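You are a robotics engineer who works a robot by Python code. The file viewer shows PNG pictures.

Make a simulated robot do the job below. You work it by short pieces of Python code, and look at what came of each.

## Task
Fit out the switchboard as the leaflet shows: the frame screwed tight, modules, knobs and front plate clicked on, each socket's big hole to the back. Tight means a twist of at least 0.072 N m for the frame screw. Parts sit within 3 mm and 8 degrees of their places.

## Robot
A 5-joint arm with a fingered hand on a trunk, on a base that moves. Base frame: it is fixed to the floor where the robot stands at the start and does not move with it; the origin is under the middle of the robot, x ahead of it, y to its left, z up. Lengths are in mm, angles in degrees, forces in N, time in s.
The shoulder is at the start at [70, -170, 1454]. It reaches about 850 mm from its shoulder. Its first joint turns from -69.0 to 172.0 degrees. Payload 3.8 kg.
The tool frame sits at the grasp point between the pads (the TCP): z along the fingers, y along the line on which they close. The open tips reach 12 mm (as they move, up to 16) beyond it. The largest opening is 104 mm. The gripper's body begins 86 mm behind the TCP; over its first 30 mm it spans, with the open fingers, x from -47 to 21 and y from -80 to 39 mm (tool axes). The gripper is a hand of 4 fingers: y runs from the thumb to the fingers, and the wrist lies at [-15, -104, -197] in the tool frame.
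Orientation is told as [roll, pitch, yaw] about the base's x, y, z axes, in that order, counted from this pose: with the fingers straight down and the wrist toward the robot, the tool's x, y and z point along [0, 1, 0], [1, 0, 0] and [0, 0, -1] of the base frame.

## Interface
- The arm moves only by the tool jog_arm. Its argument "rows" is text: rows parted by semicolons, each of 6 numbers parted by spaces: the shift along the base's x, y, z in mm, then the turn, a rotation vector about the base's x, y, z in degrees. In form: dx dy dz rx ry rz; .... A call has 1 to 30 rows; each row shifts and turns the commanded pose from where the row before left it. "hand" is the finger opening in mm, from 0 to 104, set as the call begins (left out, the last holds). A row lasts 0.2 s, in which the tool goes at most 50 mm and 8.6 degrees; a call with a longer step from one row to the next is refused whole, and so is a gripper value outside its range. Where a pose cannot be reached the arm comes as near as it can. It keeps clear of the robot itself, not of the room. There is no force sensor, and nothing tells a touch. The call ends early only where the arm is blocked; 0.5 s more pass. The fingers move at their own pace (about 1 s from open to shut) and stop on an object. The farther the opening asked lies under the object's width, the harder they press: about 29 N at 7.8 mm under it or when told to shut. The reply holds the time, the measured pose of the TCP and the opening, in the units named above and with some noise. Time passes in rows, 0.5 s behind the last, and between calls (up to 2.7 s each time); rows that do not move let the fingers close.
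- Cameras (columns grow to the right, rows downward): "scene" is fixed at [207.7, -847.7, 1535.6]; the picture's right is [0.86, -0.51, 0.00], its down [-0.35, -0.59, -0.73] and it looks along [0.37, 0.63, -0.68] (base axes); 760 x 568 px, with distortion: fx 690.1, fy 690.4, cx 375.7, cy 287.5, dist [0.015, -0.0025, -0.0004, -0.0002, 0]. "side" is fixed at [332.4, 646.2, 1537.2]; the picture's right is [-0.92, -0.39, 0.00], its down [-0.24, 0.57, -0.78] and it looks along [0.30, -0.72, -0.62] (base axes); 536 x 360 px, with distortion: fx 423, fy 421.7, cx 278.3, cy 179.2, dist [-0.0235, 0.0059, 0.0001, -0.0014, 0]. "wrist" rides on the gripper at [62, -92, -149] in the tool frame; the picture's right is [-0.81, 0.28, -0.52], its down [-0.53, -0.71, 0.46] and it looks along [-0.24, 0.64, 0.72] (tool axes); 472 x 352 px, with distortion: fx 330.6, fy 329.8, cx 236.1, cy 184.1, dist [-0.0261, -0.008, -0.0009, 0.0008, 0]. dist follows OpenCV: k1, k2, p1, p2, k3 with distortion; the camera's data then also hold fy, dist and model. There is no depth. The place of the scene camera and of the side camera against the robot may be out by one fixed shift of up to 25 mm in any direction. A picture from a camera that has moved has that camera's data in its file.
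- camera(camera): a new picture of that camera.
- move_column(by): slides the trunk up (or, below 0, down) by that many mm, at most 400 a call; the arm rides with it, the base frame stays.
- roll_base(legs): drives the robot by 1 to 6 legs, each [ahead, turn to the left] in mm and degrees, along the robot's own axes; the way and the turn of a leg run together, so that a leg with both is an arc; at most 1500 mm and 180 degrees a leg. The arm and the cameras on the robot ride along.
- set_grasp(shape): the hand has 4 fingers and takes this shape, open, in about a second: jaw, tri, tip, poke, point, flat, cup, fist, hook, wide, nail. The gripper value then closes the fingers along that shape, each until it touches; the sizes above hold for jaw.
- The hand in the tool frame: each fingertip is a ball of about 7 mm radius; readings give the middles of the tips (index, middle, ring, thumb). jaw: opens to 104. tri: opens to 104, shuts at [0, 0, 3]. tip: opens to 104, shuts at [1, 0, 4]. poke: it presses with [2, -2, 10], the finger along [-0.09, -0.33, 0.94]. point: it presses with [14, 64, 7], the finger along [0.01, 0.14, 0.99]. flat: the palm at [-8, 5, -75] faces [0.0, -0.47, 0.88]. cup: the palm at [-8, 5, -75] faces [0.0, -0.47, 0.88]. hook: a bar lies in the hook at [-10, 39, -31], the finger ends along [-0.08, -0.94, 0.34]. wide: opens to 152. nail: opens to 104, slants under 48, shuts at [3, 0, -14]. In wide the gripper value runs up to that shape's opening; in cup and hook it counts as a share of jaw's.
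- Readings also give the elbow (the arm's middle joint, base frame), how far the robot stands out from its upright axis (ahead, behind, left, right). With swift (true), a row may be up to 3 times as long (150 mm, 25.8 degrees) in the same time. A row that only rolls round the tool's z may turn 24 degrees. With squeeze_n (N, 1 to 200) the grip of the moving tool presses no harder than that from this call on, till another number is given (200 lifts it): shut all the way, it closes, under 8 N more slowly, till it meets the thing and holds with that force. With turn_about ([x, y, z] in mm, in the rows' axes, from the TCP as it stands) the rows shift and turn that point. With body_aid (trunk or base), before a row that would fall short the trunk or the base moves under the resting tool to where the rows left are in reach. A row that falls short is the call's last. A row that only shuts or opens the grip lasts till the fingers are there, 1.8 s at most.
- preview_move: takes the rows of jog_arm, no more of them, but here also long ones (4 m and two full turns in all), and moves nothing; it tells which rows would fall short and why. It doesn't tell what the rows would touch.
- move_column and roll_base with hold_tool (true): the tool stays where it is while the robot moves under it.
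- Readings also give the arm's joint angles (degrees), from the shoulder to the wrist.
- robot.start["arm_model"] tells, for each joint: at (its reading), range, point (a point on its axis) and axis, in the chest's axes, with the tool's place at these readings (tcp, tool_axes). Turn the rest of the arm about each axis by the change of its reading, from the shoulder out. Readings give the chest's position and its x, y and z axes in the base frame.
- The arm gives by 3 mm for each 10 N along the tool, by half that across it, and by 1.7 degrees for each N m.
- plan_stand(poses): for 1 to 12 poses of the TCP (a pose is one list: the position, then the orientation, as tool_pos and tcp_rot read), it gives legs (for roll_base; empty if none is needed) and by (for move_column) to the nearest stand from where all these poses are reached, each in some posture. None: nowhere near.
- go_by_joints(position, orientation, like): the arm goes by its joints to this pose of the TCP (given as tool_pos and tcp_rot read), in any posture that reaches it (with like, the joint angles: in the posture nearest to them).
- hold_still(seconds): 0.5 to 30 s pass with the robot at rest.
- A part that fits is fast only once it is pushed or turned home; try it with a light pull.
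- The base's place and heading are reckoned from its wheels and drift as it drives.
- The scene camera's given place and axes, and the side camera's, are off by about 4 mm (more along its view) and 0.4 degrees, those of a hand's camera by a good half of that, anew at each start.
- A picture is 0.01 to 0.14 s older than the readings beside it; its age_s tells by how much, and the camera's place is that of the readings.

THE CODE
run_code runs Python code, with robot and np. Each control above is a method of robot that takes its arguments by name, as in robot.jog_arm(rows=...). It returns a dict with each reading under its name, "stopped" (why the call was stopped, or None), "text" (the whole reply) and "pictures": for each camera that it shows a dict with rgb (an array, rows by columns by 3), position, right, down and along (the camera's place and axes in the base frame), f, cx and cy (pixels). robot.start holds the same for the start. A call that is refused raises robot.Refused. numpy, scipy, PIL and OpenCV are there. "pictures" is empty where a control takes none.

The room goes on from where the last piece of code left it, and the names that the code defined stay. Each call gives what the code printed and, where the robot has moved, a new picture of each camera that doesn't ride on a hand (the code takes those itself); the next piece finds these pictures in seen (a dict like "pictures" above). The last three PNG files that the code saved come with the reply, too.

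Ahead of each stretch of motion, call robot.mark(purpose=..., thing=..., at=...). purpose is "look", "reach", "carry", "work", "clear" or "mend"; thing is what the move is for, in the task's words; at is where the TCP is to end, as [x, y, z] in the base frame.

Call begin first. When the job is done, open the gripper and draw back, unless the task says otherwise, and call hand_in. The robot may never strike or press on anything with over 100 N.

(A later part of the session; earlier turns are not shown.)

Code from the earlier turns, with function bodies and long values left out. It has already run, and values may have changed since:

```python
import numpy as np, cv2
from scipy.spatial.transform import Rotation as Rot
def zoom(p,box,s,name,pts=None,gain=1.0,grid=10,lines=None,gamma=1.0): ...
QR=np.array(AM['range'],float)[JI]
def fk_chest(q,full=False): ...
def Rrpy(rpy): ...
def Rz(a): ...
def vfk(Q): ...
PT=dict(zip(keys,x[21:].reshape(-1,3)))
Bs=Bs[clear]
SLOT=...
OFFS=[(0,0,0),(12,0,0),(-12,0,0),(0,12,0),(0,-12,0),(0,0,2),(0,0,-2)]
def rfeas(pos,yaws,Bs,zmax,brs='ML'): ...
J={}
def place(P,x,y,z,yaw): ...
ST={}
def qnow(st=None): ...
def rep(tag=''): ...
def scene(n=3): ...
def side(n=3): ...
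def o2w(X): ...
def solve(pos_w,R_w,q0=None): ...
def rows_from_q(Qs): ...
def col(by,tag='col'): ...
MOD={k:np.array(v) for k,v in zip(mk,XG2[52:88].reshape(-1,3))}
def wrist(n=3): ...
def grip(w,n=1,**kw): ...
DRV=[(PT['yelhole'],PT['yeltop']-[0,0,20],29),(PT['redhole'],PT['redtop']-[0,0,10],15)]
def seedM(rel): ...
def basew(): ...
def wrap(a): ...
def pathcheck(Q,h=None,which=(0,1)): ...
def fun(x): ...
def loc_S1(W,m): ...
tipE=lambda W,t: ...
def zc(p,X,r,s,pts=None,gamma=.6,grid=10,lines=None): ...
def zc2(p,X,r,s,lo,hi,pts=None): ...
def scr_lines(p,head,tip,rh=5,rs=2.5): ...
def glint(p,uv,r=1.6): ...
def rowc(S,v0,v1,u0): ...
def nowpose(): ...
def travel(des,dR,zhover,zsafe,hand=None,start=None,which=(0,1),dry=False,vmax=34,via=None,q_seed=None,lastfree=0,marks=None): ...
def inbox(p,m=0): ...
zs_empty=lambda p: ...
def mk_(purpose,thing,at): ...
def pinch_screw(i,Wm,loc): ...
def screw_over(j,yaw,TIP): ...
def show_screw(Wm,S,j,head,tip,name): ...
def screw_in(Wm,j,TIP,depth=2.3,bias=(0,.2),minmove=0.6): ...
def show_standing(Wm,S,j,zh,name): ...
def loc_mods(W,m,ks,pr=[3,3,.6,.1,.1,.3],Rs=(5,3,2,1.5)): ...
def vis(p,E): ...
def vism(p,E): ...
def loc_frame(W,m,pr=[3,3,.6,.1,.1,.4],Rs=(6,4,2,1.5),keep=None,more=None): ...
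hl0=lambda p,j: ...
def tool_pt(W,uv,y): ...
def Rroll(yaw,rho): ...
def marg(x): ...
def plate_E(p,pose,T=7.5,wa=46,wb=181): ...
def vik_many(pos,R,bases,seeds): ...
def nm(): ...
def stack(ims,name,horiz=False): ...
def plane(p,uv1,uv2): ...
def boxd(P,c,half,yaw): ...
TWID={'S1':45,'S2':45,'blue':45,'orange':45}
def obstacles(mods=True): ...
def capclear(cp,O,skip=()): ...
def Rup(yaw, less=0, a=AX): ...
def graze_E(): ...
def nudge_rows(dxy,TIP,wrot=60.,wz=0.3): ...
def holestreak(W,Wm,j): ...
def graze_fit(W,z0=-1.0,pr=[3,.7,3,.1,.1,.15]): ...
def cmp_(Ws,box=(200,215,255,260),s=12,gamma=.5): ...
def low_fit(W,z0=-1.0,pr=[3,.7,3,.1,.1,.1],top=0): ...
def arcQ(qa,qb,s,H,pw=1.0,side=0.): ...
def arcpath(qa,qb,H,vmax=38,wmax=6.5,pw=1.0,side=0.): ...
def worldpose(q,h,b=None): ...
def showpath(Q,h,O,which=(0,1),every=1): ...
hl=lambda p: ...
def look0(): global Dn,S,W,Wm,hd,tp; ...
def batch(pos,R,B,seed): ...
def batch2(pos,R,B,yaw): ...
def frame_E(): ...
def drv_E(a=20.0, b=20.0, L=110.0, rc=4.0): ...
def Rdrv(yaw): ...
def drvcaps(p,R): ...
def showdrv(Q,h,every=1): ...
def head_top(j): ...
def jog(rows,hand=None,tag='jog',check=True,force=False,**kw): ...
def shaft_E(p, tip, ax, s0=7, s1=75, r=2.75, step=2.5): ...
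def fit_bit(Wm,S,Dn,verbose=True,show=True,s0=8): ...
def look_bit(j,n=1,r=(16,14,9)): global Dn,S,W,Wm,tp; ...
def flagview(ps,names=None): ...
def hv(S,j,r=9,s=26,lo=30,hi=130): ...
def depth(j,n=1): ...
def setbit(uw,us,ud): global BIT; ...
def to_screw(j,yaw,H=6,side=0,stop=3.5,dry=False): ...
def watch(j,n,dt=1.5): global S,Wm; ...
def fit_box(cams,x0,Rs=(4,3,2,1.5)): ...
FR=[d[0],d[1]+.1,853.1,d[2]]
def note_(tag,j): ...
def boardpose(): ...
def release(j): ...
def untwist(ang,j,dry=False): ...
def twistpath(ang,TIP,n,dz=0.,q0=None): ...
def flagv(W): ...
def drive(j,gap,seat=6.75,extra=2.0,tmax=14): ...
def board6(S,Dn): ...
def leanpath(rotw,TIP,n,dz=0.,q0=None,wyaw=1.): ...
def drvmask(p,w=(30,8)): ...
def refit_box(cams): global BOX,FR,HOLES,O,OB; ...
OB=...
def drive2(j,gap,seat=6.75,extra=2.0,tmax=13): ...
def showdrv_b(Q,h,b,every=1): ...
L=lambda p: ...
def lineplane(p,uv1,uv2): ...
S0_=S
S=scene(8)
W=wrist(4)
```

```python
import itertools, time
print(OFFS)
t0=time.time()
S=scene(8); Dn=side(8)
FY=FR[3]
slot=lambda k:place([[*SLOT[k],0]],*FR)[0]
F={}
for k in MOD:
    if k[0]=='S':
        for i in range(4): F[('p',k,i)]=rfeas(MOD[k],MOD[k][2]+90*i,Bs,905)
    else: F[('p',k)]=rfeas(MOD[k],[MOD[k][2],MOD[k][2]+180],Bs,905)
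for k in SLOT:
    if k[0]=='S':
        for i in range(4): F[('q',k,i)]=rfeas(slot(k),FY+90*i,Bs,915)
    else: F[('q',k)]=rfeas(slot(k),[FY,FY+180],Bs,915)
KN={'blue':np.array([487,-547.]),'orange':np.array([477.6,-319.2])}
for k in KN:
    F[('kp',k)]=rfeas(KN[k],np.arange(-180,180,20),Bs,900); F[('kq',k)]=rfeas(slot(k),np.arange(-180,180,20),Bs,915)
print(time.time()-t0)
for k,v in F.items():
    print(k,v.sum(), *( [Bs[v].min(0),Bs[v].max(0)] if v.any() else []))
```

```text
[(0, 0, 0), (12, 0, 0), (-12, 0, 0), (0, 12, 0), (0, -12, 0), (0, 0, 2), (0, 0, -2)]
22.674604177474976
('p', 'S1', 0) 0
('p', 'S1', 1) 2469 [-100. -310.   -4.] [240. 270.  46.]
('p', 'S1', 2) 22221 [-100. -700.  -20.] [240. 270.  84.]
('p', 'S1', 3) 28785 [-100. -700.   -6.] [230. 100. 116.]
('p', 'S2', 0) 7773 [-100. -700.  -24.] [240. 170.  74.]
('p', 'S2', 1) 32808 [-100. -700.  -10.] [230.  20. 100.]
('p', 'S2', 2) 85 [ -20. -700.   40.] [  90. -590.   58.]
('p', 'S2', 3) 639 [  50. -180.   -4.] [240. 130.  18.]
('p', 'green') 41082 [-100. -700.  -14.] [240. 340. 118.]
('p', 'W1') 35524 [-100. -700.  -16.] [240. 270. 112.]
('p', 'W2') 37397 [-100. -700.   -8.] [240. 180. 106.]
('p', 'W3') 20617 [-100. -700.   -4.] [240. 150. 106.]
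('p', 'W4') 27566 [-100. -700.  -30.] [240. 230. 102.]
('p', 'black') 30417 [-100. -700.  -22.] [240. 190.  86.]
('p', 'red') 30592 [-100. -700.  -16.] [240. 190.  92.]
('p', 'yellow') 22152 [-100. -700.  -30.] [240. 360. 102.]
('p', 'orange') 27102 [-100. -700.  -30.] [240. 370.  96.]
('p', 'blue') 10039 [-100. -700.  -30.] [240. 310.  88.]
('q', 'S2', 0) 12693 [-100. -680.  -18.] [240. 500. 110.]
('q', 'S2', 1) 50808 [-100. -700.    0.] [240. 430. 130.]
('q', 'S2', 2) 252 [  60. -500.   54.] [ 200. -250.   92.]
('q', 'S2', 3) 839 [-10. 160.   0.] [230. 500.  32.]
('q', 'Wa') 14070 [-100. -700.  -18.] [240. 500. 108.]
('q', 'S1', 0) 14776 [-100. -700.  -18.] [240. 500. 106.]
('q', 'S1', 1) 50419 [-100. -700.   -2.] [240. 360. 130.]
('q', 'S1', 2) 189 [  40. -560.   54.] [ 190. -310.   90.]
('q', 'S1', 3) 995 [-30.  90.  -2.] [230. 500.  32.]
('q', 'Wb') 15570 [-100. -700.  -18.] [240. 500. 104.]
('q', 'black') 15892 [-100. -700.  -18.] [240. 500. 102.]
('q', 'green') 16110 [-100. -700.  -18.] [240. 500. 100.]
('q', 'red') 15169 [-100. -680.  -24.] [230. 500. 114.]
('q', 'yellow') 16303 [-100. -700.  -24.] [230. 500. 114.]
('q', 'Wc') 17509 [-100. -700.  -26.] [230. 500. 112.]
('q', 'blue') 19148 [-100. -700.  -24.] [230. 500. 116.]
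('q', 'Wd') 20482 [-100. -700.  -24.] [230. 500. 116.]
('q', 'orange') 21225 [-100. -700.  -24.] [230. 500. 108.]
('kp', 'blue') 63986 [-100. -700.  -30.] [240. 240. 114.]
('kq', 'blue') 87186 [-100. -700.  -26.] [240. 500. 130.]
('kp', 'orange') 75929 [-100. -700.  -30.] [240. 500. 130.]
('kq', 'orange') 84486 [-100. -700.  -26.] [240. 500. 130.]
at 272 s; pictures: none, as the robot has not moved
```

```python
keys=list(F); A=np.array([F[k] for k in keys]).T
sig=np.packbits(A,axis=1); U,inv,cnt=np.unique(sig,axis=0,return_inverse=True,return_counts=True); Ub=np.unpackbits(U,axis=1)[:,:len(keys)].astype(bool); print(len(U))
vals=[int(''.join('1' if b else '0' for b in u),2) for u in Ub]
order=np.argsort(-Ub.sum(1)); mx=[]
for i in order:
    if not any(vals[i]&vals[j]==vals[i] for j in mx): mx.append(i)
print(len(mx))
inv=inv.ravel()
for j in mx:
    b=Bs[inv==j]; ks=[k for k,u in zip(keys,Ub[j]) if u]
    print(len(b),np.round(np.median(b,0)),'P:',' '.join(''.join(map(str,k[1:])) for k in ks if k[0]=='p'),'| Q:',' '.join(''.join(map(str,k[1:])) for k in ks if k[0]=='q'),'| K:',' '.join(k[0]+k[1][0] for k in ks if k[0][0]=='k'))
```

```text
range | K: kpb kqb kpo kqo
2 [  90. -500.   70.] P: S12 S13 green W1 W3 | Q: S21 S11 black orange | K: kpb kqb kpo kqo
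1 [  30. -680.  102.] P: S13 W3 W4 | Q: S10 S11 Wb blue Wd orange | K: kqb kpo kqo
1 [-100. -150.   40.] P: green W1 W4 black | Q: S10 Wb Wd orange | K: kpb kqb kpo kqo
1 [-80. -90.  40.] P: green W1 W4 black | Q: Wa S11 Wc blue | K: kpb kqb kpo kqo
2 [ -95. -120.   40.] P: green W1 W4 black | Q: Wa S10 blue Wd | K: kpb kqb kpo kqo
1 [  70. -270.   58.] P: S21 green W2 red | Q: S21 S22 S11 Wb black green | K: kqb kqo
1 [ -40. -110.   40.] P: green W1 black orange | Q: S10 S11 blue Wd | K: kpb kqb kpo kqo
3 [200. 100.   8.] P: S12 W2 W4 black orange | Q: S21 S11 blue | K: kpb kqb kpo kqo
2 [230.  10.  -3.] P: S12 S13 S20 S23 green W2 W4 black yellow orange | Q:  | K: kpb kpo
1 [220.  10.  -4.] P: S12 S13 S20 green W2 W4 black red yellow orange | Q:  | K: kpb kpo
1 [230.   0.  -2.] P: S12 S13 S21 S23 green W2 W4 black yellow orange | Q:  | K: kpb kpo
1 [  40. -600.   62.] P: S12 S13 S20 S21 green W1 W2 W3 black red yellow | Q:  | K: kpb
1 [220.   0.   0.] P: S12 S13 S20 S21 S23 green W2 W4 black orange | Q:  | K: kpb kpo
2 [  90. -420.   53.] P: S12 S13 S20 S21 green W1 W2 W3 red | Q:  | K: kpb kpo kqo
1 [  10. -160.   24.] P: S21 green W1 W2 W4 black red yellow blue | Q:  | K: kpb kpo kqo
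2 [215. -15.  -3.] P: S12 S13 S21 green W2 W4 black red yellow orange | Q:  | K: kpb kpo
1 [ 100. -490.   68.] P: S12 S13 green W1 W3 | Q: S11 green orange | K: kpb kqb kpo kqo
1 [  80. -510.   70.] P: S12 S13 green W1 W3 | Q: S21 S11 green orange | K: kqb kpo kqo
1 [170. 120.  12.] P: S12 W4 black orange blue | Q: S20 S21 S11 | K: kpb kqb kpo kqo
1 [ 90. -40.  44.] P: S20 | Q: S20 S21 Wa S10 S11 yellow Wc blue | K: kpb kqb kqo
1 [150.  50.  16.] P: S12 W4 black orange | Q: S21 S10 S11 Wd | K: kpb kqb kpo kqo
1 [  50. -100.   54.] P: S20 green | Q: S20 S21 S11 red yellow Wc blue Wd | K: kqb kqo
1 [ 60. -80.  50.] P: S20 green | Q: S20 S21 Wa S11 red yellow Wc blue | K: kqb kqo
3 [  30. -120.   56.] P: S20 green W1 | Q: S21 S11 red yellow Wc blue Wd | K: kqb kqo
3 [  20. -660.   76.] P: S13 S21 green W1 W2 W3 W4 black red | Q:  | K: kpb kpo kqo
1 [ 100. -270.   74.] P: S13 | Q: S20 S21 Wa S11 green Wc blue Wd orange | K: kqb kqo
1 [170.  90.  22.] P: S12 S20 W4 black | Q: S20 S21 Wa S11 | K: kpb kqb kpo kqo
1 [180.  90.  20.] P: S12 S20 W4 black | Q: S20 S21 Wa S11 green | K: kpb kqb kqo
2 [  85. -670.   97.] P: S13 yellow | Q: S11 Wb black green Wd orange | K: kpb kqb kpo kqo
1 [  80. -650.   96.] P: S13 yellow | Q: S10 S11 Wb black Wd orange | K: kpb kqb kpo kqo
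3 [170.  80.  16.] P: S12 S20 W4 black | Q: S21 Wa S11 blue | K: kpb kqb kpo kqo
3 [190.  90.  16.] P: S12 S20 W4 black | Q: S21 Wa S11 green | K: kpb kqb kpo kqo
1 [220. 130.  14.] P: S12 S20 W4 black | Q: S20 S21 S11 Wb black | K: kpb kqb kqo
2 [215.  90.  14.] P: S12 S20 W4 black | Q: S21 Wa S11 black | K: kpb kqb kpo kqo
1 [100. -20.  36.] P: S12 S20 black | Q: S21 Wa S10 S11 blue Wd | K: kpb kqb kqo
2 [  20. -680.   99.] P: S13 green W3 W4 | Q: S11 Wb black Wd orange | K: kqb kpo kqo
3 [  20. -690.   98.] P: S13 green W3 W4 | Q: S11 Wb black green orange | K: kqb kpo kqo
1 [  40. -700.  102.] P: S13 green W3 W4 | Q: S10 S11 Wb black Wd | K: kqb kpo kqo
1 [ 100. -460.   76.] P: S13 W3 | Q: S21 Wa S11 S12 green Wc blue | K: kqb kpo kqo
1 [ -10. -490.   84.] P: S13 green W3 | Q: S21 Wa S11 Wc blue Wd | K: kqb kpo kqo
1 [ 120. -390.   80.] P: W3 | Q: S20 S21 Wa S10 S11 Wb black green red | K: kqb kqo
1 [  80. -460.   86.] P: W3 | Q: S20 S21 S22 S11 red yellow Wd orange | K: kqb kpo kqo
1 [  90. -460.   86.] P: W3 | Q: S20 S21 S22 Wa S11 red yellow orange | K: kqb kpo kqo
1 [  60. -490.   90.] P: W3 orange | Q: S20 S21 S11 red yellow Wc blue | K: kqb kpo kqo
1 [  70. -650.   94.] P: S13 green yellow | Q: S11 Wb black Wd orange | K: kpb kqb kpo kqo
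4 [180. -15.  15.] P: S11 S12 S20 S21 W2 black | Q: S11 green | K: kpb kqb kpo kqo
1 [220.  10.  12.] P: S11 S12 S20 S21 green black | Q: S11 | K: kpb kqb kpo kqo
1 [30. 90. 32.] P: S12 green W4 orange | Q: S21 S11 S13 | K: kpb kqb kpo kqo
1 [  80. -440.   82.] P: W3 | Q: S20 S21 S22 Wa S10 S11 red orange | K: kqb kqo
1 [ 120. -450.   70.] P: S13 green W3 | Q: S21 S11 S12 Wd | K: kpb kqb kpo kqo
1 [  80. -400.   78.] P: S13 W3 | Q: S20 S21 Wa S10 S11 Wb red | K: kqb kqo
6 [ -90. -140.   36.] P: green W1 W4 black | Q: Wb black orange | K: kpb kqb kpo kqo
1 [ 110. -260.   56.] P: S21 green W2 | Q: S21 S22 S11 black green yellow | K: kqb kqo
2 [125.  45.  36.] P: S12 S20 black | Q: S20 S21 Wa S11 red yellow | K: kqb kqo
1 [150. 100.  28.] P: S12 S20 black | Q: S20 S21 S11 red | K: kpb kqb kpo kqo
2 [135.  80.  30.] P: S12 S20 black | Q: S20 S21 S11 red yellow | K: kpb kqb kqo
2 [-85. -60.  41.] P: W4 black | Q: S20 S11 red yellow Wc | K: kpb kqb kpo kqo
11 [100.  30.  38.] P: S12 S20 black | Q: S20 S21 S11 red yellow Wc | K: kqb kqo
2 [ -15. -505.   48.] P: S12 S13 S20 S21 green W1 W2 W3 W4 red | Q:  | K: kpb
1 [-60.   0.  34.] P: S11 W4 black orange | Q: S11 red yellow | K: kpb kqb kpo kqo
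1 [-50.  20.  32.] P: S11 W4 black yellow orange | Q: red yellow | K: kpb kqb kpo kqo
1 [-70. -30.  36.] P: S11 green W4 black | Q: S20 yellow Wc | K: kpb kqb kpo kqo
1 [  50. -700.  102.] P: S13 W4 | Q: S10 S11 Wb black Wd orange | K: kqb kpo kqo
5 [  90. -320.   54.] P: S13 S21 green W1 W2 | Q: S21 S11 S12 | K: kqb kpo kqo
13 [  70. -690.   82.] P: S12 S13 green W1 W2 W3 black | Q: S11 | K: kpb kpo kqo
2 [ 15. 200.  31.] P: yellow orange | Q: S21 S23 S11 S13 Wd orange | K: kqb kpo kqo
6 [100. -25.  46.] P: S20 | Q: S20 S21 Wa S10 S11 red yellow Wc | K: kqb kqo
1 [ 70. -30.  46.] P: S20 black | Q: S20 S21 S11 red yellow Wc blue | K: kqb kqo
1 [ 40. 110.  30.] P: S12 W4 orange | Q: S21 S11 S13 orange | K: kpb kqb kpo kqo
5 [100. -10.  42.] P: S20 black | Q: S20 S21 Wa S11 red yellow Wc | K: kqb kqo
1 [ -30. -530.   50.] P: S13 S20 S21 green W1 W2 W3 W4 red yellow | Q:  | K: kpb
1 [ 50. 130.  28.] P: S12 W4 yellow orange | Q: S21 S11 S13 orange | K: kqb kpo kqo
2 [115.  10.  39.] P: S20 black | Q: S20 S21 Wa S10 S11 yellow Wc | K: kqb kqo
1 [  90. -350.   58.] P: S13 green W1 W2 | Q: S21 S11 S12 Wd | K: kqb kpo kqo
1 [-100.  -80.   44.] P: green W4 black | Q: S20 S11 red yellow | K: kpb kqb kpo kqo
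1 [ 100. -500.   92.] P:  | Q: S20 S21 S22 S11 red yellow blue Wd orange | K: kqb kqo
1 [130. -40.  20.] P: S11 S12 S21 W2 black | Q: S11 black | K: kpb kqb kpo kqo
1 [ 20. -80.  24.] P: green W1 W2 W4 black red | Q: green | K: kpb kqb kpo kqo
1 [  20. -380.   32.] P: S20 S21 green W1 W2 W3 W4 black red | Q:  | K: kpb
4 [ -70. -605.   56.] P: S20 S21 green W1 W2 W3 W4 red blue | Q:  | K: kpb
1 [-90. -80.  40.] P: green W4 black | Q: S20 Wa Wc | K: kpb kqb kpo kqo
1 [ 130. -220.   76.] P: S13 | Q: S20 S21 Wa S10 Wb Wc blue | K: kqb kqo
2 [ 105. -470.   62.] P: S12 S13 S20 green W1 W2 W3 | Q: S11 | K: kpo kqo
3 [70.  0. 46.] P: S12 S20 | Q: S21 S11 red yellow Wc | K: kqb kpo kqo
1 [ 140. -400.   72.] P: S13 W3 | Q: S21 S22 S11 Wc blue | K: kqb kpo kqo
1 [  60. -520.   94.] P: W3 yellow | Q: S21 S11 red yellow Wc | K: kqb kpo kqo
1 [210.  10.   8.] P: S11 S12 S20 S21 W2 black orange | Q:  | K: kpb kpo kqo
10 [ -95. -525.   48.] P: S12 S20 S21 W1 W2 W4 red blue | Q:  | K: kpb
1 [230.  10.   6.] P: S12 S20 S21 black orange | Q: S11 | K: kpb kpo kqo
1 [-40. -40.  22.] P: W1 W4 black red | Q: Wb | K: kpb kqb kpo kqo
1 [ 120. -250.   76.] P: S13 | Q: S20 S21 Wb black blue Wd | K: kqb kqo
1 [ 110. -310.   62.] P: green | Q: S21 S22 S11 black green Wc | K: kqb kqo
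1 [ 160. -390.   66.] P: green | Q: S21 Wa S11 S12 blue Wd | K: kqb kqo
1 [ 110. -240.   76.] P: S13 | Q: S21 black yellow Wc blue Wd | K: kqb kqo
1 [ 120. -220.   76.] P: S13 | Q: S21 Wb red yellow Wc blue | K: kqb kqo
1 [ 130. -300.   60.] P: green | Q: S21 S22 S11 yellow Wc | K: kqb kqo
2 [ 175. -345.   66.] P:  | Q: S21 S22 S11 yellow Wc blue | K: kqb kqo
4 [  -5. -665.   52.] P: S21 S22 W1 W2 W3 red | Q:  | K: kpb
at 272 s; pictures: none, as the robot has not moved
```

```python
xy=np.unique(Bs[:,:2],axis=0)
for y in range(-700,501,50): print(y,xy[xy[:,1]==y][:,0].max(),end=' | ')
XMAX={y:xy[xy[:,1]==y][:,0].max() for y in np.unique(xy[:,1])}
def bok(B): return B[:,0]<=np.interp(B[:,1],list(XMAX),list(XMAX.values()))
TASK={}
for k in MOD:
    if k[0]=='S':
        for i in range(4): TASK[('p',k,i)]=(MOD[k][:2],[MOD[k][2]+90*i],905)
    else: TASK[('p',k)]=(MOD[k][:2],[MOD[k][2],MOD[k][2]+180],905)
for k in SLOT:
    if k[0]=='S':
        for i in range(4): TASK[('q',k,i)]=(slot(k),[FY+90*i],915)
    else: TASK[('q',k)]=(slot(k),[FY,FY+180],915)
ss=np.arange(-600,801,10.)
def rail(th,c):
    u=np.array([np.cos(np.radians(th)),np.sin(np.radians(th))]); n=np.array([u[1],-u[0]])
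    P=np.array([39,-378])+c*n+ss[:,None]*u; return np.c_[P,np.full(len(P),th)]
def ivs(ok):
    e=np.diff(np.r_[0,ok,0].astype(int)); return [(int(ss[a]),int(ss[b-1])) for a,b in zip(np.where(e==1)[0],np.where(e==-1)[0])]
res=[]
TH=np.arange(20,104,3); CS=np.arange(-420,160,15)
BB=np.vstack([rail(th,c) for th in TH for c in CS]); okb=bok(BB)&(BB[:,0]>-200)&(BB[:,1]>-720)
FB={k:(rfeas(p,y,BB,z)&okb).reshape(len(TH),len(CS),-1) for k,(p,y,z) in TASK.items()}
need=[k for k in TASK if k[1][0]!='S']
cov=sum(FB[k].any(2).astype(int) for k in need)
def sock(m): return np.any([FB[('p',m,i)].any(2)&FB[('q',s,i)].any(2) for i in range(4) for s in ('S1','S2')],0)
cov=cov+sock('S1')+sock('S2'); print(len(need)+2)
for i,th in enumerate(TH): print(th,' '.join('%2d'%v for v in cov[i]))
print(CS)
```

```text
-700 90.0 | -650 80.0 | -600 80.0 | -550 80.0 | -500 100.0 | -450 120.0 | -400 150.0 | -350 190.0 | -300 190.0 | -250 200.0 | -200 200.0 | -150 210.0 | -100 210.0 | -50 220.0 | 0 230.0 | 50 230.0 | 100 240.0 | 150 220.0 | 200 200.0 | 250 190.0 | 300 180.0 | 350 180.0 | 400 190.0 | 450 210.0 | 500 230.0 | 22
20 13 12 12 11 11 14 13 13 13 13 12 11 11 10  9  9  9 10  9  8  7  6  6  6  7  7  7  5  5  4  4  3  3  1  1  1  1  0  0
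23 15 14 12 12 12 13 13 14 14 13 14 13 12 11 12 11 10 10 10  8  7  6  6  6  7  7  7  6  5  5  5  4  3  3  2  1  1  1  1
26 12 12 15 13 13 13 13 13 13 13 13 13 13 11 11 10 11 11 11 10  8  7  6  6  6  7  7  7  6  6  5  4  4  4  3  2  1  1  1
29 12 11 13 13 15 14 13 13 13 14 13 14 11 13 13 12 10 11 10 10 10  9  7  6  8  8  8  7  8  7  6  5  5  4  4  3  3  1  1
32 11  9 12 12 13 15 14 14 14 14 15 15 15 15 14 14 13 11 10 10 10 10  9  8  7  8  8  7  7  7  7  6  6  5  5  4  4  3  2
35 10 10 10 12 11 13 15 14 15 15 16 15 15 16 15 14 14 14 13 11 10 10 10  8  9  7  8  8  8  6  7  7  6  6  6  5  4  4  3
38  7  8  9  7  8  9 10 13 14 14 14 15 15 15 14 14 13 13 14 11 11 10 10 10 10  8  9  8  8  8  7  7  7  6  6  6  5  4  4
41  7  8  8  8  8  7 10 10 11 15 16 17 17 16 15 15 15 16 13 14 13 11 10 10 11 10  9  9  9  8  8  7  6  6  6  7  6  5  4
44  8  7  7  8  9  8  8  9 10 12 13 15 16 18 17 15 15 15 15 14 14 14 12 12 11 11  9  9  9  8  8  7  6  6  7  7  7  5  5
47  8  7  6  6  7  7  7  7  9 11 12 12 13 15 16 16 15 16 16 15 14 14 13 13 13 12 11  9  9  9  8  7  7  6  6  7  7  7  5
50  8  8  7  7  6  6  6  7  7 10 10 12 12 13 15 16 16 16 19 17 16 15 15 14 14 14 13 11  9 10  9  9  7  7  7  7  8  7  6
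53  7  6  6  6  6  3  3  5  7  7 10 11 11 10 13 14 15 16 17 19 19 17 17 17 17 17 16 15 12 14 12 12 11  8  9  8  8  8  7
56  6  4  6  6  6  5  2  4  6  7  7 10 11 12 13 14 14 15 17 19 19 18 17 18 19 19 20 17 18 17 16 18 15 13 13 10  8  8  8
59  6  6  4  6  6  6  5  4  4  5  5  7  9 10 13 14 15 15 16 19 19 19 19 20 19 19 22 20 20 19 19 19 20 19 17 14  8  8  7
62  5  6  4  4  2  5  6  5  3  4  4  5  8  9 12 14 14 15 16 18 19 19 19 20 21 20 19 19 20 20 20 20 19 21 21 16  8  8  8
65  2  3  6  6  4  2  2  6  6  4  2  4  6  9 10 13 14 15 15 18 19 19 19 19 20 20 20 20 20 21 21 21 20 21 21 16 13  8  8
68  0  0  0  0  3  5  1  1  1  1  4  2  5  7  9 11 14 14 16 19 19 19 20 20 20 20 20 20 20 20 20 21 20 21 21 16 13  8  8
71  0  0  0  0  0  0  1  1  1  1  0  1  4  7  9 10 14 15 17 19 19 19 18 19 20 20 20 20 20 21 21 21 21 21 21 19 14  9  7
74  0  0  0  0  0  0  0  0  0  1  1  1  3  6  9 10 13 15 19 19 18 18 18 18 20 20 20 20 20 20 21 22 21 21 21 18 15 11  0
77  0  0  0  0  0  0  0  0  0  0  0  0  1  2  8 10 11 14 19 18 18 18 18 19 20 20 20 20 20 20 20 21 21 21 19 15 15  2  0
80  0  0  0  0  0  0  0  0  0  0  0  0  1  3 10 10 14 14 17 18 17 17 17 18 19 19 20 19 19 19 21 21 20 19 14 11  4  4  0
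83  0  0  0  0  0  0  0  0  0  0  0  0  0  3  7 11 12 13 13 16 16 17 18 18 19 19 19 19 18 18 18 18 17 16 15  7  4  4  0
86  0  0  0  0  0  0  0  0  0  0  0  0  0  2  4  8 11 11 11 13 14 16 16 17 18 18 18 17 17 17 18 17 17  7  7  9  7  4  1
89  0  0  0  0  0  0  0  0  0  0  0  0  0  4  6  7  9 11 11 14 14 15 15 15 15 17 17 17 17 18 18 15  9  6  6  6  6  6  3
92  0  0  0  0  0  0  0  0  0  0  0  0  4  5  4  4  8  9 10 10 12 15 14 14 15 15 15 16 16 16 14  9  6  6  6  6  6  5  5
95  0  0  0  0  0  0  0  0  0  0  0  2  4  5  5  6  6  7  9 10 12 14 14 14 13 13 13 14 15 13  6  3  2  0  1  4  6  5  4
98  0  0  0  0  0  0  0  0  0  0  2  2  4  4  4  3  5  7  7  9 11 12 11 12 13 13 13 12 13  3  1  0  0  0  0  1  2  3  4
101  0  0  0  0  0  0  0  0  0  1  3  3  3  4  3  4  6  5  5  5  9 10 11 12 12 11 11 11  3  2  0  0  0  0  0  0  1  2  2
[-420 -405 -390 -375 -360 -345 -330 -315 -300 -285 -270 -255 -240 -225 -210 -195 -180 -165 -150 -135 -120 -105  -90  -75  -60  -45  -30  -15    0   15   30   45   60   75   90  105  120  135  150]
at 272 s; pictures: none, as the robot has not moved
```

```python
def show_rail(th,c):
    B=rail(th,c); ok=bok(B)&(B[:,0]>-200)&(B[:,1]>-720); print('== rail',th,c,ivs(ok))
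    for k,(p,y,z) in TASK.items():
        o=[]
        for j,yy in enumerate(y):
            for br in 'ML':
                iv=ivs(rfeas(p,[yy],B,z,br)&ok)
                if iv: o.append('%s%+.0f:%s'%(br,wrap(yy-th),iv))
        if o or k[1][0]!='S': print(' ',k,' '.join(o))
show_rail(61.1,0); show_rail(59,-30); show_rail(74,45)
```

```text
== rail 61.1 0 [(-390, 370)]
  ('p', 'S1', 2) L-63:[(-300, -240)]
  ('p', 'S1', 3) M+27:[(-240, 90)]
  ('p', 'S2', 0) L-90:[(-370, -310)]
  ('p', 'S2', 1) M+0:[(-390, 180)]
  ('p', 'green') M+12:[(-290, 110)]
  ('p', 'W1') M+11:[(-380, 30)]
  ('p', 'W2') M+3:[(-370, 70), (240, 250)]
  ('p', 'W3') M+25:[(-250, 40)]
  ('p', 'W4') L-70:[(-330, -160)]
  ('p', 'black') 
  ('p', 'red') M+9:[(-390, -50)]
  ('p', 'yellow') L-80:[(-100, -30)] M+100:[(-270, -260)]
  ('p', 'orange') L-68:[(-140, 0)]
  ('p', 'blue') L-101:[(-110, 10)] M+79:[(-330, -270)]
  ('q', 'S2', 0) L-76:[(240, 330)]
  ('q', 'S2', 1) M+14:[(-20, 360)]
  ('q', 'Wa') L-76:[(190, 300)]
  ('q', 'S1', 0) L-76:[(130, 280)]
  ('q', 'S1', 1) M+14:[(-90, 300)]
  ('q', 'Wb') L-76:[(80, 240)]
  ('q', 'black') L-76:[(60, 220)]
  ('q', 'green') L-76:[(20, 200)]
  ('q', 'red') M+104:[(110, 120)]
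  ('q', 'yellow') M+104:[(90, 100)]
  ('q', 'Wc') M+104:[(60, 70)]
  ('q', 'blue') M+104:[(20, 20)]
  ('q', 'Wd') M+104:[(-20, -10)]
  ('q', 'orange') M+104:[(-50, -40)]
== rail 59 -30 [(-410, 400)]
  ('p', 'S1', 2) L-60:[(-270, -240)]
  ('p', 'S1', 3) M+30:[(-200, 110)]
  ('p', 'S2', 0) L-87:[(-350, -300)]
  ('p', 'S2', 1) M+3:[(-380, 200)]
  ('p', 'green') M+14:[(-270, 160)]
  ('p', 'W1') M+14:[(-350, 90)]
  ('p', 'W2') M+5:[(-330, 270)]
  ('p', 'W3') M+27:[(-190, 90)]
  ('p', 'W4') L-68:[(-350, -150)]
  ('p', 'black') M-45:[(-110, -110)]
  ('p', 'red') M+11:[(-410, 180)]
  ('p', 'yellow') L-78:[(-140, 0)]
  ('p', 'orange') L-66:[(-140, 20)]
  ('p', 'blue') L-98:[(-200, 10)] M+82:[(-310, -260)]
  ('q', 'S2', 0) L-74:[(230, 340)]
  ('q', 'S2', 1) M+16:[(0, 390)]
  ('q', 'S2', 2) M+106:[(100, 100)]
  ('q', 'Wa') L-74:[(160, 310)]
  ('q', 'S1', 0) L-74:[(130, 280)]
  ('q', 'S1', 1) M+16:[(-70, 320)]
  ('q', 'Wb') L-74:[(80, 240)]
  ('q', 'black') L-74:[(60, 220)]
  ('q', 'green') L-74:[(40, 200)]
  ('q', 'red') M+106:[(110, 110)]
  ('q', 'yellow') M+106:[(90, 90)]
  ('q', 'Wc') M+106:[(60, 70)]
  ('q', 'blue') M+106:[(30, 30)]
  ('q', 'Wd') M+106:[(0, 0)]
  ('q', 'orange') L-74:[(140, 140)]
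== rail 74 45 [(-340, 540)]
  ('p', 'S1', 2) L-75:[(-340, -290)]
  ('p', 'S1', 3) M+15:[(-340, 100)]
  ('p', 'S2', 1) M-12:[(-340, -240)]
  ('p', 'green') M-1:[(-340, -60)]
  ('p', 'W1') M-1:[(-340, -140)]
  ('p', 'W2') M-10:[(-340, -160)]
  ('p', 'W3') M+12:[(-340, 80)]
  ('p', 'W4') L-83:[(-290, -240)]
  ('p', 'black') L-60:[(-240, -240)]
  ('p', 'red') M-4:[(-340, -250)]
  ('p', 'yellow') L-93:[(-110, -90)] M+87:[(-340, -310)]
  ('p', 'orange') L-81:[(-180, -40)] M+99:[(-310, -300)]
  ('p', 'blue') L-113:[(-110, -60)] M+67:[(-340, -330)]
  ('q', 'S2', 0) L-89:[(60, 280)]
  ('q', 'S2', 1) M+1:[(-160, 220)]
  ('q', 'S2', 2) M+91:[(0, 0)]
  ('q', 'Wa') L-89:[(30, 250)]
  ('q', 'S1', 0) L-89:[(-10, 210)]
  ('q', 'S1', 1) M+1:[(-230, 150)]
  ('q', 'S1', 2) M+91:[(-70, -70)]
  ('q', 'Wb') L-89:[(-40, 180)] M+91:[(-100, -100)]
  ('q', 'black') L-89:[(-60, 160)]
  ('q', 'green') L-89:[(-90, 140)] M+91:[(-150, -150)]
  ('q', 'red') L-89:[(230, 250)] M+91:[(0, 30)]
  ('q', 'yellow') L-89:[(200, 230)] M+91:[(-30, 10)]
  ('q', 'Wc') L-89:[(180, 210)] M+91:[(-50, -10)]
  ('q', 'blue') L-89:[(150, 180)] M+91:[(-80, -50)]
  ('q', 'Wd') L-89:[(110, 150)] M+91:[(-120, -80)]
  ('q', 'orange') L-89:[(80, 110)] M+91:[(-150, -110)]
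at 272 s; pictures: none, as the robot has not moved
```

```python
SEEDS={'M':None,'L':np.array([-15,38,100,-80,90.]),'L2':np.array([-45,95,120,-70,70.]),'X':np.array([-30,40,80,20,10.])}
def scan(pos,z,yaw,B,which=('M','L')):
    R=Rrpy([0,0,yaw]); out={}
    for n in which:
        sd=np.array([seedM(wrap(yaw-b[2])) for b in B]) if n=='M' else SEEDS[n]
        out[n]=batch([pos[0],pos[1],z],R,B,sd)
    return out
def show_scan(pos,z,yaw,th,c,s0=-400,s1=400,which=('M','L'),step=2):
    B=rail(th,c); k=(ss>=s0)&(ss<=s1)&bok(B); B=B[k]; s=ss[k]
    for n,(X,m) in scan(pos,z,yaw,B,which).items():
        idx=np.where(m>2)[0]
        for i in idx[::step]: print('  ',n,'s',s[i],np.round(B[i]),np.round(X[i]),'mg %.0f'%m[i])
for th,c in ((61.1,0),(74,30),(80,30)):
    print('rail',th,c,'pick S1 -1.4'); show_scan(MOD['S1'],835,-1.4,th,c,which=('L',),step=3)
    print('place 165.2'); show_scan(slot('S1'),863,FY+180,th,c,which=('M',),step=1)
```

```text
rail 61.1 0 pick S1 -1.4
   L s -350.0 [-130. -684.   61.] [  44.   35.   62.  -83.   43. 1141.] mg 32
   L s -320.0 [-116. -658.   61.] [  33.   33.   55.  -67.   49. 1267.] mg 48
   L s -290.0 [-101. -632.   61.] [  27.   32.   53.  -60.   53. 1325.] mg 51
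   L s -260.0 [ -87. -606.   61.] [  22.   32.   53.  -55.   56. 1366.] mg 51
   L s -230.0 [ -72. -579.   61.] [  17.   32.   53.  -50.   58. 1398.] mg 51
   L s -200.0 [ -58. -553.   61.] [  12.   32.   53.  -47.   61. 1423.] mg 51
   L s -170.0 [ -43. -527.   61.] [   7.   33.   55.  -45.   63. 1442.] mg 53
   L s -140.0 [ -29. -501.   61.] [   2.   33.   57.  -43.   66. 1456.] mg 55
   L s -110.0 [ -14. -474.   61.] [  -3.   34.   60.  -41.   69. 1465.] mg 57
   L s -80.0 [   0. -448.   61.] [  -9.   36.   64.  -40.   73. 1469.] mg 57
   L s -50.0 [  15. -422.   61.] [ -15.   37.   68.  -40.   77. 1467.] mg 51
   L s -20.0 [  29. -396.   61.] [ -22.   40.   74.  -40.   82. 1459.] mg 44
   L s 10.0 [  44. -369.   61.] [ -30.   44.   81.  -42.   89. 1441.] mg 36
   L s 40.0 [  58. -343.   61.] [ -42.   53.   92.  -44.  102. 1403.] mg 24
place 165.2
   M s 0.0 [  39. -378.   61.] [ -52.  136.   62.   85.   45. 1052.] mg 11
   M s 10.0 [  44. -369.   61.] [ -55.  135.   65.   80.   42. 1091.] mg 11
   M s 20.0 [  49. -360.   61.] [ -58.  133.   67.   76.   40. 1120.] mg 8
   M s 30.0 [  53. -352.   61.] [ -59.  132.   69.   73.   39. 1143.] mg 7
   M s 40.0 [  58. -343.   61.] [ -61.  131.   70.   71.   37. 1163.] mg 5
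   M s 50.0 [  63. -334.   61.] [ -63.  130.   72.   68.   36. 1181.] mg 3
   M s 60.0 [  68. -325.   61.] [ -64.  130.   73.   66.   34. 1196.] mg 2
rail 74 30 pick S1 -1.4
   L s -400.0 [ -42. -771.   74.] [  26.   37.   66.  -78.   63. 1256.] mg 37
   L s -370.0 [ -34. -742.   74.] [  20.   36.   64.  -71.   67. 1314.] mg 44
   L s -340.0 [ -26. -713.   74.] [  14.   36.   63.  -66.   70. 1355.] mg 49
   L s -310.0 [ -18. -684.   74.] [   9.   36.   63.  -62.   73. 1386.] mg 53
   L s -280.0 [  -9. -655.   74.] [   4.   36.   63.  -58.   76. 1410.] mg 57
   L s -250.0 [  -1. -627.   74.] [  -0.   36.   64.  -55.   78. 1429.] mg 59
   L s -220.0 [   7. -598.   74.] [  -5.   37.   66.  -53.   81. 1443.] mg 60
   L s -190.0 [  15. -569.   74.] [ -10.   37.   68.  -51.   85. 1452.] mg 56
   L s -160.0 [  24. -540.   74.] [ -16.   39.   71.  -49.   88. 1457.] mg 50
   L s -130.0 [  32. -511.   74.] [ -21.   40.   74.  -48.   92. 1457.] mg 45
   L s -100.0 [  40. -482.   74.] [ -28.   42.   78.  -48.   97. 1451.] mg 38
   L s -70.0 [  49. -454.   74.] [ -35.   46.   83.  -48.  103. 1438.] mg 31
   L s -40.0 [  57. -425.   74.] [ -46.   52.   91.  -48.  113. 1412.] mg 20
place 165.2
   M s -100.0 [  40. -482.   74.] [-49. 131.  46.  98.  54. 979.] mg 16
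   M s -90.0 [  43. -473.   74.] [ -54.  128.   53.   87.   50. 1058.] mg 12
   M s -80.0 [  46. -463.   74.] [ -57.  127.   56.   83.   47. 1093.] mg 9
   M s -70.0 [  49. -454.   74.] [ -58.  126.   58.   80.   45. 1119.] mg 8
   M s -60.0 [  51. -444.   74.] [ -60.  124.   60.   77.   43. 1141.] mg 6
   M s -50.0 [  54. -434.   74.] [ -61.  123.   61.   75.   42. 1160.] mg 5
   M s -40.0 [  57. -425.   74.] [ -63.  122.   63.   73.   40. 1176.] mg 3
   M s -30.0 [  60. -415.   74.] [ -64.  121.   64.   71.   39. 1191.] mg 2
rail 80 30 pick S1 -1.4
   L s -400.0 [  -1. -777.   80.] [  16.   37.   64.  -71.   74. 1336.] mg 44
   L s -370.0 [   4. -748.   80.] [  11.   37.   63.  -66.   77. 1372.] mg 49
   L s -340.0 [  10. -718.   80.] [   6.   37.   63.  -62.   80. 1400.] mg 53
   L s -310.0 [  15. -688.   80.] [   1.   37.   63.  -59.   82. 1422.] mg 56
   L s -280.0 [  20. -659.   80.] [  -3.   37.   64.  -56.   85. 1440.] mg 59
   L s -250.0 [  25. -629.   80.] [  -8.   37.   65.  -54.   88. 1452.] mg 58
   L s -220.0 [  30. -600.   80.] [ -13.   38.   67.  -52.   91. 1461.] mg 53
   L s -190.0 [  36. -570.   80.] [ -18.   39.   69.  -50.   94. 1465.] mg 48
   L s -160.0 [  41. -541.   80.] [ -24.   41.   72.  -49.   98. 1465.] mg 42
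   L s -130.0 [  46. -511.   80.] [ -30.   43.   76.  -48.  103. 1459.] mg 36
   L s -100.0 [  51. -482.   80.] [ -37.   46.   81.  -47.  109. 1446.] mg 29
   L s -70.0 [  56. -452.   80.] [ -47.   51.   88.  -48.  118. 1421.] mg 19
place 165.2
   M s -140.0 [  44. -521.   80.] [-52. 127.  41.  98.  55. 999.] mg 14
   M s -130.0 [  46. -511.   80.] [ -55.  124.   47.   89.   51. 1062.] mg 11
   M s -120.0 [  48. -501.   80.] [ -57.  123.   50.   85.   49. 1095.] mg 9
   M s -110.0 [  49. -492.   80.] [ -59.  121.   53.   82.   47. 1120.] mg 7
   M s -100.0 [  51. -482.   80.] [ -60.  120.   54.   79.   45. 1140.] mg 6
   M s -90.0 [  53. -472.   80.] [ -62.  119.   56.   77.   43. 1158.] mg 4
   M s -80.0 [  55. -462.   80.] [ -63.  118.   57.   75.   42. 1174.] mg 3
   M s -70.0 [  56. -452.   80.] [ -64.  117.   59.   74.   41. 1188.] mg 2
at 272 s; pictures: none, as the robot has not moved
```

```python
def lane_iv(pos,z,zmax,yaw,B,mg=5):
    o={}
    for n,(X,m) in scan(pos,z,yaw,B).items():
        isL=(X[:,3]<-5)
        ok=(m>mg)&(X[:,5]+zmax-z<1486)&(X[:,5]>1080)&bok(B)&(B[:,1]>-700)
        o[n]=(ok,X)
    return o
TASK2={}
for k in MOD:
    TASK2[('p',k)]=(MOD[k][:2],835,868,[wrap(MOD[k][2]+90*i) for i in range(4)])
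for k in SLOT: TASK2[('q',k)]=(slot(k)[:2],863,900,[wrap(FY+90*i) for i in range(4)])
def show_rail2(th,c):
    B=rail(th,c); print('== rail',th,c)
    for k,(p,z,zm,ys) in TASK2.items():
        o=[]
        for i,yy in enumerate(ys):
            if not -125<wrap(yy-th)<112: continue
            r=lane_iv(p,z,zm,yy,B); ok=r['M'][0]|r['L'][0]; iv=ivs(ok)
            if iv: o.append('[%d%s]%+.0f:%s'%(i,'' if i%2==0 else 's',wrap(yy-th),iv))
        print(' ',k,' '.join(o))
t0=time.time(); show_rail2(61.1,0); print(time.time()-t0)
```

```text
== rail 61.1 0
  ('p', 'S1') [2]-63:[(-350, -150), (0, 40)] [3s]+27:[(-240, 60)]
  ('p', 'S2') [0]-90:[(-360, -240), (30, 40)] [1s]+0:[(-360, 260)]
  ('p', 'green') [0]+12:[(-290, 270)] [3s]-78:[(-240, 100)]
  ('p', 'W1') [0]+11:[(-360, 220)] [3s]-79:[(-330, 20)]
  ('p', 'W2') [0]+3:[(-360, 350)] [3s]-87:[(-340, -140), (50, 90)]
  ('p', 'W3') [0]+25:[(-280, 50)] [3s]-65:[(-20, -10), (10, 20)]
  ('p', 'W4') [0]-70:[(-360, -130)] [1s]+20:[(-360, -110)]
  ('p', 'black') [0]-48:[(-140, -110)] [1s]+42:[(-340, -150)]
  ('p', 'red') [0]+9:[(-360, 310)] [3s]-81:[(-360, -60)]
  ('p', 'yellow') [0]-80:[(-200, 20)] [1s]+10:[(-360, 130)] [2]+100:[(-270, -240)]
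  ('p', 'orange') [0]-68:[(-250, 40)] [1s]+22:[(-300, 50)]
  ('p', 'blue') [0]-101:[(-190, 30)] [1s]-11:[(-360, -60)] [2]+79:[(-330, -260)]
  ('q', 'S2') [0]-76:[(150, 360)] [1s]+14:[(-40, 370)] [2]+104:[(80, 110)]
  ('q', 'Wa') [0]-76:[(90, 330)] [1s]+14:[(-70, 370)] [2]+104:[(40, 70)]
  ('q', 'S1') [0]-76:[(40, 300)] [1s]+14:[(-100, 360)] [2]+104:[(10, 30)]
  ('q', 'Wb') [0]-76:[(-10, 260)] [1s]+14:[(-140, 330)] [2]+104:[(-20, 0)]
  ('q', 'black') [0]-76:[(-40, 240)] [1s]+14:[(-160, 310)] [2]+104:[(-40, -30)]
  ('q', 'green') [0]-76:[(-70, 220)] [1s]+14:[(-180, 290)] [2]+104:[(-60, -50)]
  ('q', 'red') [1s]+14:[(-30, 360)] [2]+104:[(80, 150)]
  ('q', 'yellow') [1s]+14:[(-60, 340)] [2]+104:[(60, 120)]
  ('q', 'Wc') [1s]+14:[(-80, 320)] [2]+104:[(40, 100)]
  ('q', 'blue') [1s]+14:[(-120, 300)] [2]+104:[(0, 60)]
  ('q', 'Wd') [1s]+14:[(-150, 270)] [2]+104:[(-30, 20)]
  ('q', 'orange') [0]-76:[(120, 120)] [1s]+14:[(-190, 240)] [2]+104:[(-70, -20)]
14.177813291549683
at 272 s; pictures: none, as the robot has not moved
```

```python
robot.mark(**mk_('clear','power screwdriver',o2w(ST['tool_pos'])+[0,0,65]))
grip(62,1); rep()
col(66); rep()
OB=[o for o in OB]; O=obstacles()+[o for o in OB if o[0]=='block']
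yawS2=MOD['S2'][2]+90
x,e=solve(np.r_[MOD['S2'][:2],835],Rrpy([0,0,yawS2]),seedM(0)); print(x,e,marg(x))
h=ST['chest position'][2]; print('hover z',835+h-x[5])
Q,rows=arcpath(qnow(),x[:5],30,vmax=34); showpath(Q,h,O)
```

```text
grip 62 gap 63.5 tips [[8.5, 37.9, 4.5], [-8.8, 37.8, 3.2], [-24.9, -6.9, -56.2], [-0.3, -40.0, 2.3]] t 273.6
 t 273.6 tcp [746.6, -557.8, 994.9] [3.0, -0.2, 71.0] gap 63.5 q [-54.9  79.7  34.4  63.8  73.8] h 1386.1 base [  37.3 -374.7   61.5] model err [ 2.2 -2.9  0.5] [-0.03, 0.03, -0.0] 
 t 274.9 tcp [745.1, -557.1, 1059.1] [3.2, -0.2, 71.2] gap 63.1 q [-55.   79.9  34.   64.4  74. ] h 1449.3 base [  38.1 -376.5   61.5] model err [-0.4  0.1 -0.8] [0.03, 0.02, 0.09] 
[ -53.2   58.1   56.2   34.1   57.8 1396.2] 4.062453040210376e-06 12.833655389758242
hover z 888.1120940440649
0 [ 745. -564. 1060.] tilt 3 [-55.  80.  34.  64.  74.] 175 fing block leaf 196 tool 15
1 [ 740. -565. 1055.] tilt 4 [-55.  79.  35.  64.  74.] 169 fing block leaf 198 tool 9
2 [ 733. -567. 1047.] tilt 4 [-55.  78.  36.  63.  73.] 162 fing block leaf 201 tool 1
3 [ 723. -568. 1037.] tilt 5 [-55.  77.  37.  62.  72.] 151 fing block leaf 204 tool -8
4 [ 712. -570. 1022.] tilt 5 [-56.  76.  39.  61.  71.] 137 fing block leaf 208 tool -14
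5 [ 697. -572. 1003.] tilt 5 [-56.  74.  42.  58.  70.] 118 fing block leaf 213 tool -10
6 [ 680. -573.  980.] tilt 5 [-56.  71.  45.  53.  68.] 96 fing block leaf 217 tool -5
7 [ 660. -575.  955.] tilt 4 [-56.  68.  49.  48.  66.] 74 fing block leaf 223 tool -4
8 [ 641. -575.  929.] tilt 3 [-55.  65.  52.  43.  63.] 59 fing block leaf 228 tool 12
9 [ 624. -576.  906.] tilt 1 [-54.  61.  55.  38.  60.] 55 fing block leaf 233 tool 30
10 [ 611. -576.  888.] tilt 0 [-53.  58.  56.  34.  58.] 44 fing S2 leaf 236 tool 43
at 275 s; pictures: scene, side
```

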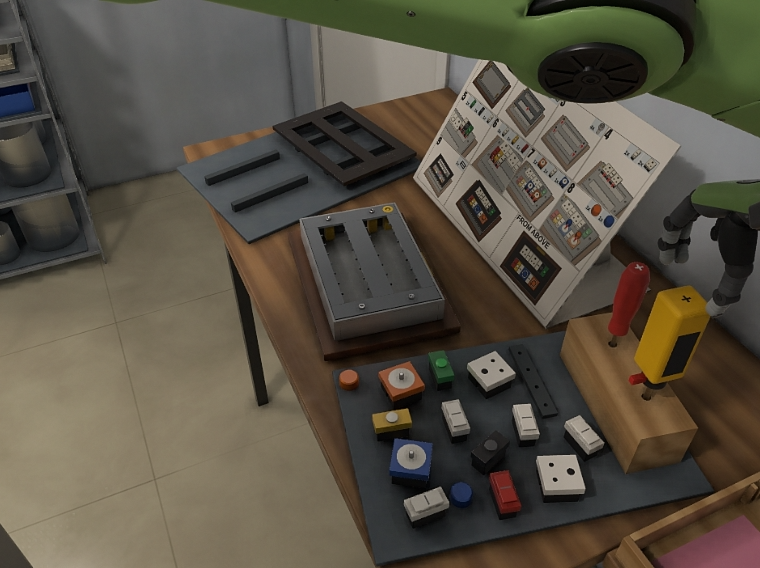

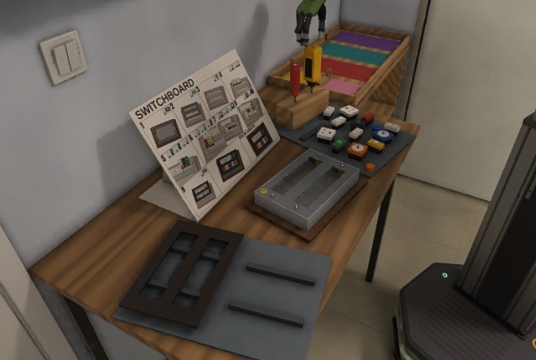

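```python
def hand_spheres(w,held=None):
    L=[]
    def cap(a,b,r,n,nm_): 
        for t in np.linspace(0,1,n): L.append((*(np.array(a)+t*(np.array(b)-np.array(a))),r,nm_))
    y=w/2+7
    for x in (9,-9): cap((x*1.2-2,28+w/3,-62),(x,y+5,-22),12,3,'fing'); cap((x,y+2,-8),(x,y,3.5),8.5,2,'tip')
    cap((0,-30-w/5,-85),(0,-y-3,-32),17,4,'thumb'); cap((0,-y-2,-12),(0,-y,2.5),9,2,'tip')
    cap((-25,-5,-58),(-28,35,-55),13,3,'ring'); cap((-12,-40,-115),(-12,25,-85),36,4,'hand'); cap((62,-92,-149),(40,-100,-170),26,2,'cam'); cap((-12,-50,-125),(-15,-104,-197),45,3,'wrist')
    if held is not None:
        a,b,d=held
        for sx in (-1,0,1):
            for sy in (-1,0,1): L.append((sx*(a/2-5),sy*(b/2-5),d-5,6,'held'))
    return np.array([l[:4] for l in L],float),[l[4] for l in L]
def spheres(Q,h,b,w,held=None):
    p,R,pts,_=vfk(np.atleast_2d(Q)); Hs,N=hand_spheres(w,held); P=p[:,None]+np.einsum('nij,kj->nki',R,Hs[:,:3]); r=list(Hs[:,3]); N=list(N); ex=[]
    for i,rr,n in ((1,70,'upper'),(2,58,'fore')):
        for t in np.linspace(0,1,7): ex.append(pts[:,i]+t*(pts[:,i+1]-pts[:,i])); r.append(rr); N.append(n)
    P=np.concatenate([P,np.stack(ex,1)],1); P=P@Rz(b[2]).T+np.array([b[0],b[1],0]); P[...,2]+=np.reshape(h,(-1,1)); return P,np.array(r),N
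DRV=[(np.array([740.5,-566.3,880.]),np.array([743,-565.5,1012.7]),29),DRV[1]]
INMAT=set(MOD); PLACED={}
def world_obs(skip=()):
    o=[x for x in obstacles(False)]+[x for x in OB if x[0]=='block']
    for k in INMAT:
        if k in skip: continue
        m=MOD[k]; o.append((k,np.array([m[0],m[1],821]),np.array([22.5,TWID.get(k,22)/2,15]),m[2]))
        if k in ('blue','orange'): o.append((k+'-shaft',np.array([m[0],m[1],842]),np.array([4,4,8]),0))
    for s,k in PLACED.items():
        if k in skip: continue
        c=slot(s); o.append((k,np.array([c[0],c[1],858]),np.array([22.5,TWID.get(k,22)/2,5.5+(0 if k[0]=='S' else 3)]),FR[3]))
        if k in ('blue','orange'): o.append((k+'-shaft',np.array([c[0],c[1],870]),np.array([11,11,9]),0))
    for k,c in KN.items():
        if 'knob'+k not in skip: o.append(('knob'+k,np.array([c[0],c[1],813]),np.array([11,11,7]),0))
    return o
def clearance(Q,h,b,w,held=None,skip=(),obs=None):
    P,r,N=spheres(Q,h,b,w,held); obs=world_obs(skip) if obs is None else obs; D=[]; names=[]
    for on,c,hf,y in obs: D.append(boxd(P,c,hf,y)-r); names.append(on)
    for (a,c,rr),n in zip(DRV,('driver','reddriver')):
        t=np.clip((P-a)@(c-a)/((c-a)@(c-a)),0,1); D.append(np.linalg.norm(P-a-t[...,None]*(c-a),axis=-1)-rr-r); names.append(n)
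    o=PT['leaf_br']; u=PT['leaf_bl']-o; v=PT['leaf_tr']-o; s=np.clip((P-o)@u/(u@u),0,1); t=np.clip((P-o)@v/(v@v),0,1)
    D.append(np.linalg.norm(P-(o+s[...,None]*u+t[...,None]*v),axis=-1)-r-15); names.append('leaflet')
    D=np.stack(D,-1); f=D.reshape(len(P),-1); i=f.argmin(1); return f.min(1),[(N[j//len(names)],names[j%len(names)]) for j in i]
def bezQ(qa,qb,s,c1,c2,its=14):
    qa=np.array(qa,float); qb=np.array(qb,float); Ql=qa+(qb-qa)*s[:,None]; pa=fk_chest(qa)[0]; pb=fk_chest(qb)[0]; t=s[:,None]
    Pd=(1-t)**3*pa+3*t*(1-t)**2*(pa+(pb-pa)/3+c1)+3*t*t*(1-t)*(pa+(pb-pa)*2/3+c2)+t**3*pb
    Q=Ql.copy(); Rl=vfk(Ql)[1]; ya=np.degrees(Rot.from_matrix(fk_chest(qb)[1]@fk_chest(qa)[1].T).as_rotvec())
    for it in range(its):
        p,R,pts,axs=vfk(Q); Jv=np.cross(axs,p[:,None]-pts).transpose(0,2,1)*np.pi/180; Jw=axs.transpose(0,2,1)
        er=np.degrees(Rot.from_matrix(Rl@R.transpose(0,2,1)).as_rotvec())
        wv=np.array([.3,.3,1.]); A=np.concatenate([wv[None,:,None]*Jv,0.5*Jw,np.tile(.35*np.eye(5),(len(Q),1,1))],1); y=np.concatenate([wv*(Pd-p),0.5*er,.35*(Ql-Q)],1)
        At=A.transpose(0,2,1); dq=np.linalg.solve(At@A,At@y[:,:,None])[:,:,0]
        dq*=np.minimum(1,10/np.maximum(np.abs(dq).max(1,keepdims=True),1e-9)); Q=np.clip(Q+dq,np.minimum(QR[:,0]+1,Ql),np.maximum(QR[:,1]-1,Ql))
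    Q[0]=qa; Q[-1]=qb; return Q
def retime(Qd,vmax=36,wmax=6.5,jmax=8.0):
    p,R,_,_=vfk(Qd); dv=np.linalg.norm(np.diff(p,axis=0),axis=1)/vmax; dw=np.degrees(Rot.from_matrix(R[1:]@R[:-1].transpose(0,2,1)).magnitude())/wmax; dj=np.abs(np.diff(Qd,axis=0)).max(1)/jmax
    c=np.r_[0,np.cumsum(np.maximum(np.maximum(dv,dw),dj))]; n=int(min(30,max(2,np.ceil(c[-1]*1.22)))); u=np.linspace(0,1,n+1); s=u if n<4 else 0.55*u+0.45*(3*u*u-2*u**3)
    if c[-1]*1.22>30: s=u if c[-1]>27 else 0.8*u+0.2*(3*u*u-2*u**3)
    return np.array([np.interp(s*c[-1],c,Qd[:,j]) for j in range(5)]).T,c[-1]
def plan(qa,qb,h,w,held=None,skip=(),b=None,need=22,Hs=(0,25,50,90,140),sides=(0,-40,40),show=True):
    b=basew() if b is None else b; obs=world_obs(skip); s=np.linspace(0,1,25); d=(fk_chest(qb)[0]-fk_chest(qa)[0])[:2]; nr=np.r_[-d[1],d[0],0]/(np.linalg.norm(d)+1e-9); best=None
    c0=clearance(np.array([qa,qb]),h,b,w,held,obs=obs)[0]; req=np.minimum(need,np.minimum(c0[0]-1+s*90,c0[1]-1+(1-s)*90))
    for sd in sides:
        for H1 in Hs:
            for H2 in Hs:
                Q=bezQ(qa,qb,s,np.array([0,0,H1])+sd*nr,np.array([0,0,H2])+sd*nr); c,who=clearance(Q,h,b,w,held,obs=obs); _,T=retime(Q)
                L=np.linalg.norm(np.diff(vfk(Q)[0],axis=0),axis=1).sum(); cost=T+L/60+3*np.maximum(0,req-c).max()
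                if best is None or cost<best[0]: best=(cost,sd,H1,H2,np.maximum(0,req-c).max())
    _,sd,H1,H2,viol=best; Q,T=retime(bezQ(qa,qb,np.linspace(0,1,61),np.array([0,0,H1])+sd*nr,np.array([0,0,H2])+sd*nr,its=25)); rows=rows_from_q(Q)
    c,who=clearance(Q,h,b,w,held,obs=obs); print('plan side %d H %d %d viol %.1f rows %d maxstep %.0f mm %.1f deg %.1f joint'%(sd,H1,H2,viol,len(rows),np.linalg.norm(rows[:,:3],axis=1).max(),np.linalg.norm(rows[:,3:],axis=1).max(),np.abs(np.diff(Q,axis=0)).max()))
    if show:
        for i,q in enumerate(Q):
            if show is not True and i%show and i!=len(Q)-1: continue
            p,R=worldpose(q,h,b); print('  ',i,np.round(p),'tilt %.0f'%np.degrees(np.arccos(np.clip(-R[2,2],-1,1))),np.round(q),'%.0f'%c[i],*who[i])
    return Q,rows,viol
t0=time.time(); Q,rows,viol=plan(qnow(),x[:5],h,60); print(time.time()-t0)
```

```text
plan side -40 H 140 140 viol 4.1 rows 11 maxstep 36 mm 5.4 deg 7.8 joint
   0 [ 745. -564. 1060.] tilt 3 [-55.  80.  34.  64.  74.] 19 tip driver
   1 [ 740. -559. 1073.] tilt 6 [-55.  81.  33.  69.  75.] 28 tip driver
   2 [ 731. -551. 1088.] tilt 9 [-56.  82.  31.  74.  77.] 40 tip driver
   3 [ 712. -543. 1095.] tilt 14 [-56.  82.  32.  79.  78.] 50 tip driver
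   4 [ 689. -542. 1073.] tilt 17 [-57.  80.  36.  78.  77.] 47 tip driver
   5 [ 671. -546. 1043.] tilt 16 [-58.  78.  40.  72.  75.] 44 ring driver
   6 [ 656. -552. 1011.] tilt 14 [-59.  75.  45.  65.  72.] 25 ring driver
   7 [ 644. -557.  980.] tilt 11 [-59.  72.  49.  57.  69.] 19 hand driver
   8 [ 633. -563.  954.] tilt 8 [-58.  69.  53.  50.  67.] 18 hand driver
   9 [ 625. -568.  929.] tilt 5 [-57.  65.  55.  43.  64.] 26 hand driver
   10 [ 617. -573.  906.] tilt 2 [-55.  61.  56.  38.  60.] 36 hand driver
   11 [ 611. -576.  888.] tilt 0 [-53.  58.  56.  34.  58.] 42 tip S2
2.2788190841674805
at 275 s; pictures: none, as the robot has not moved
```

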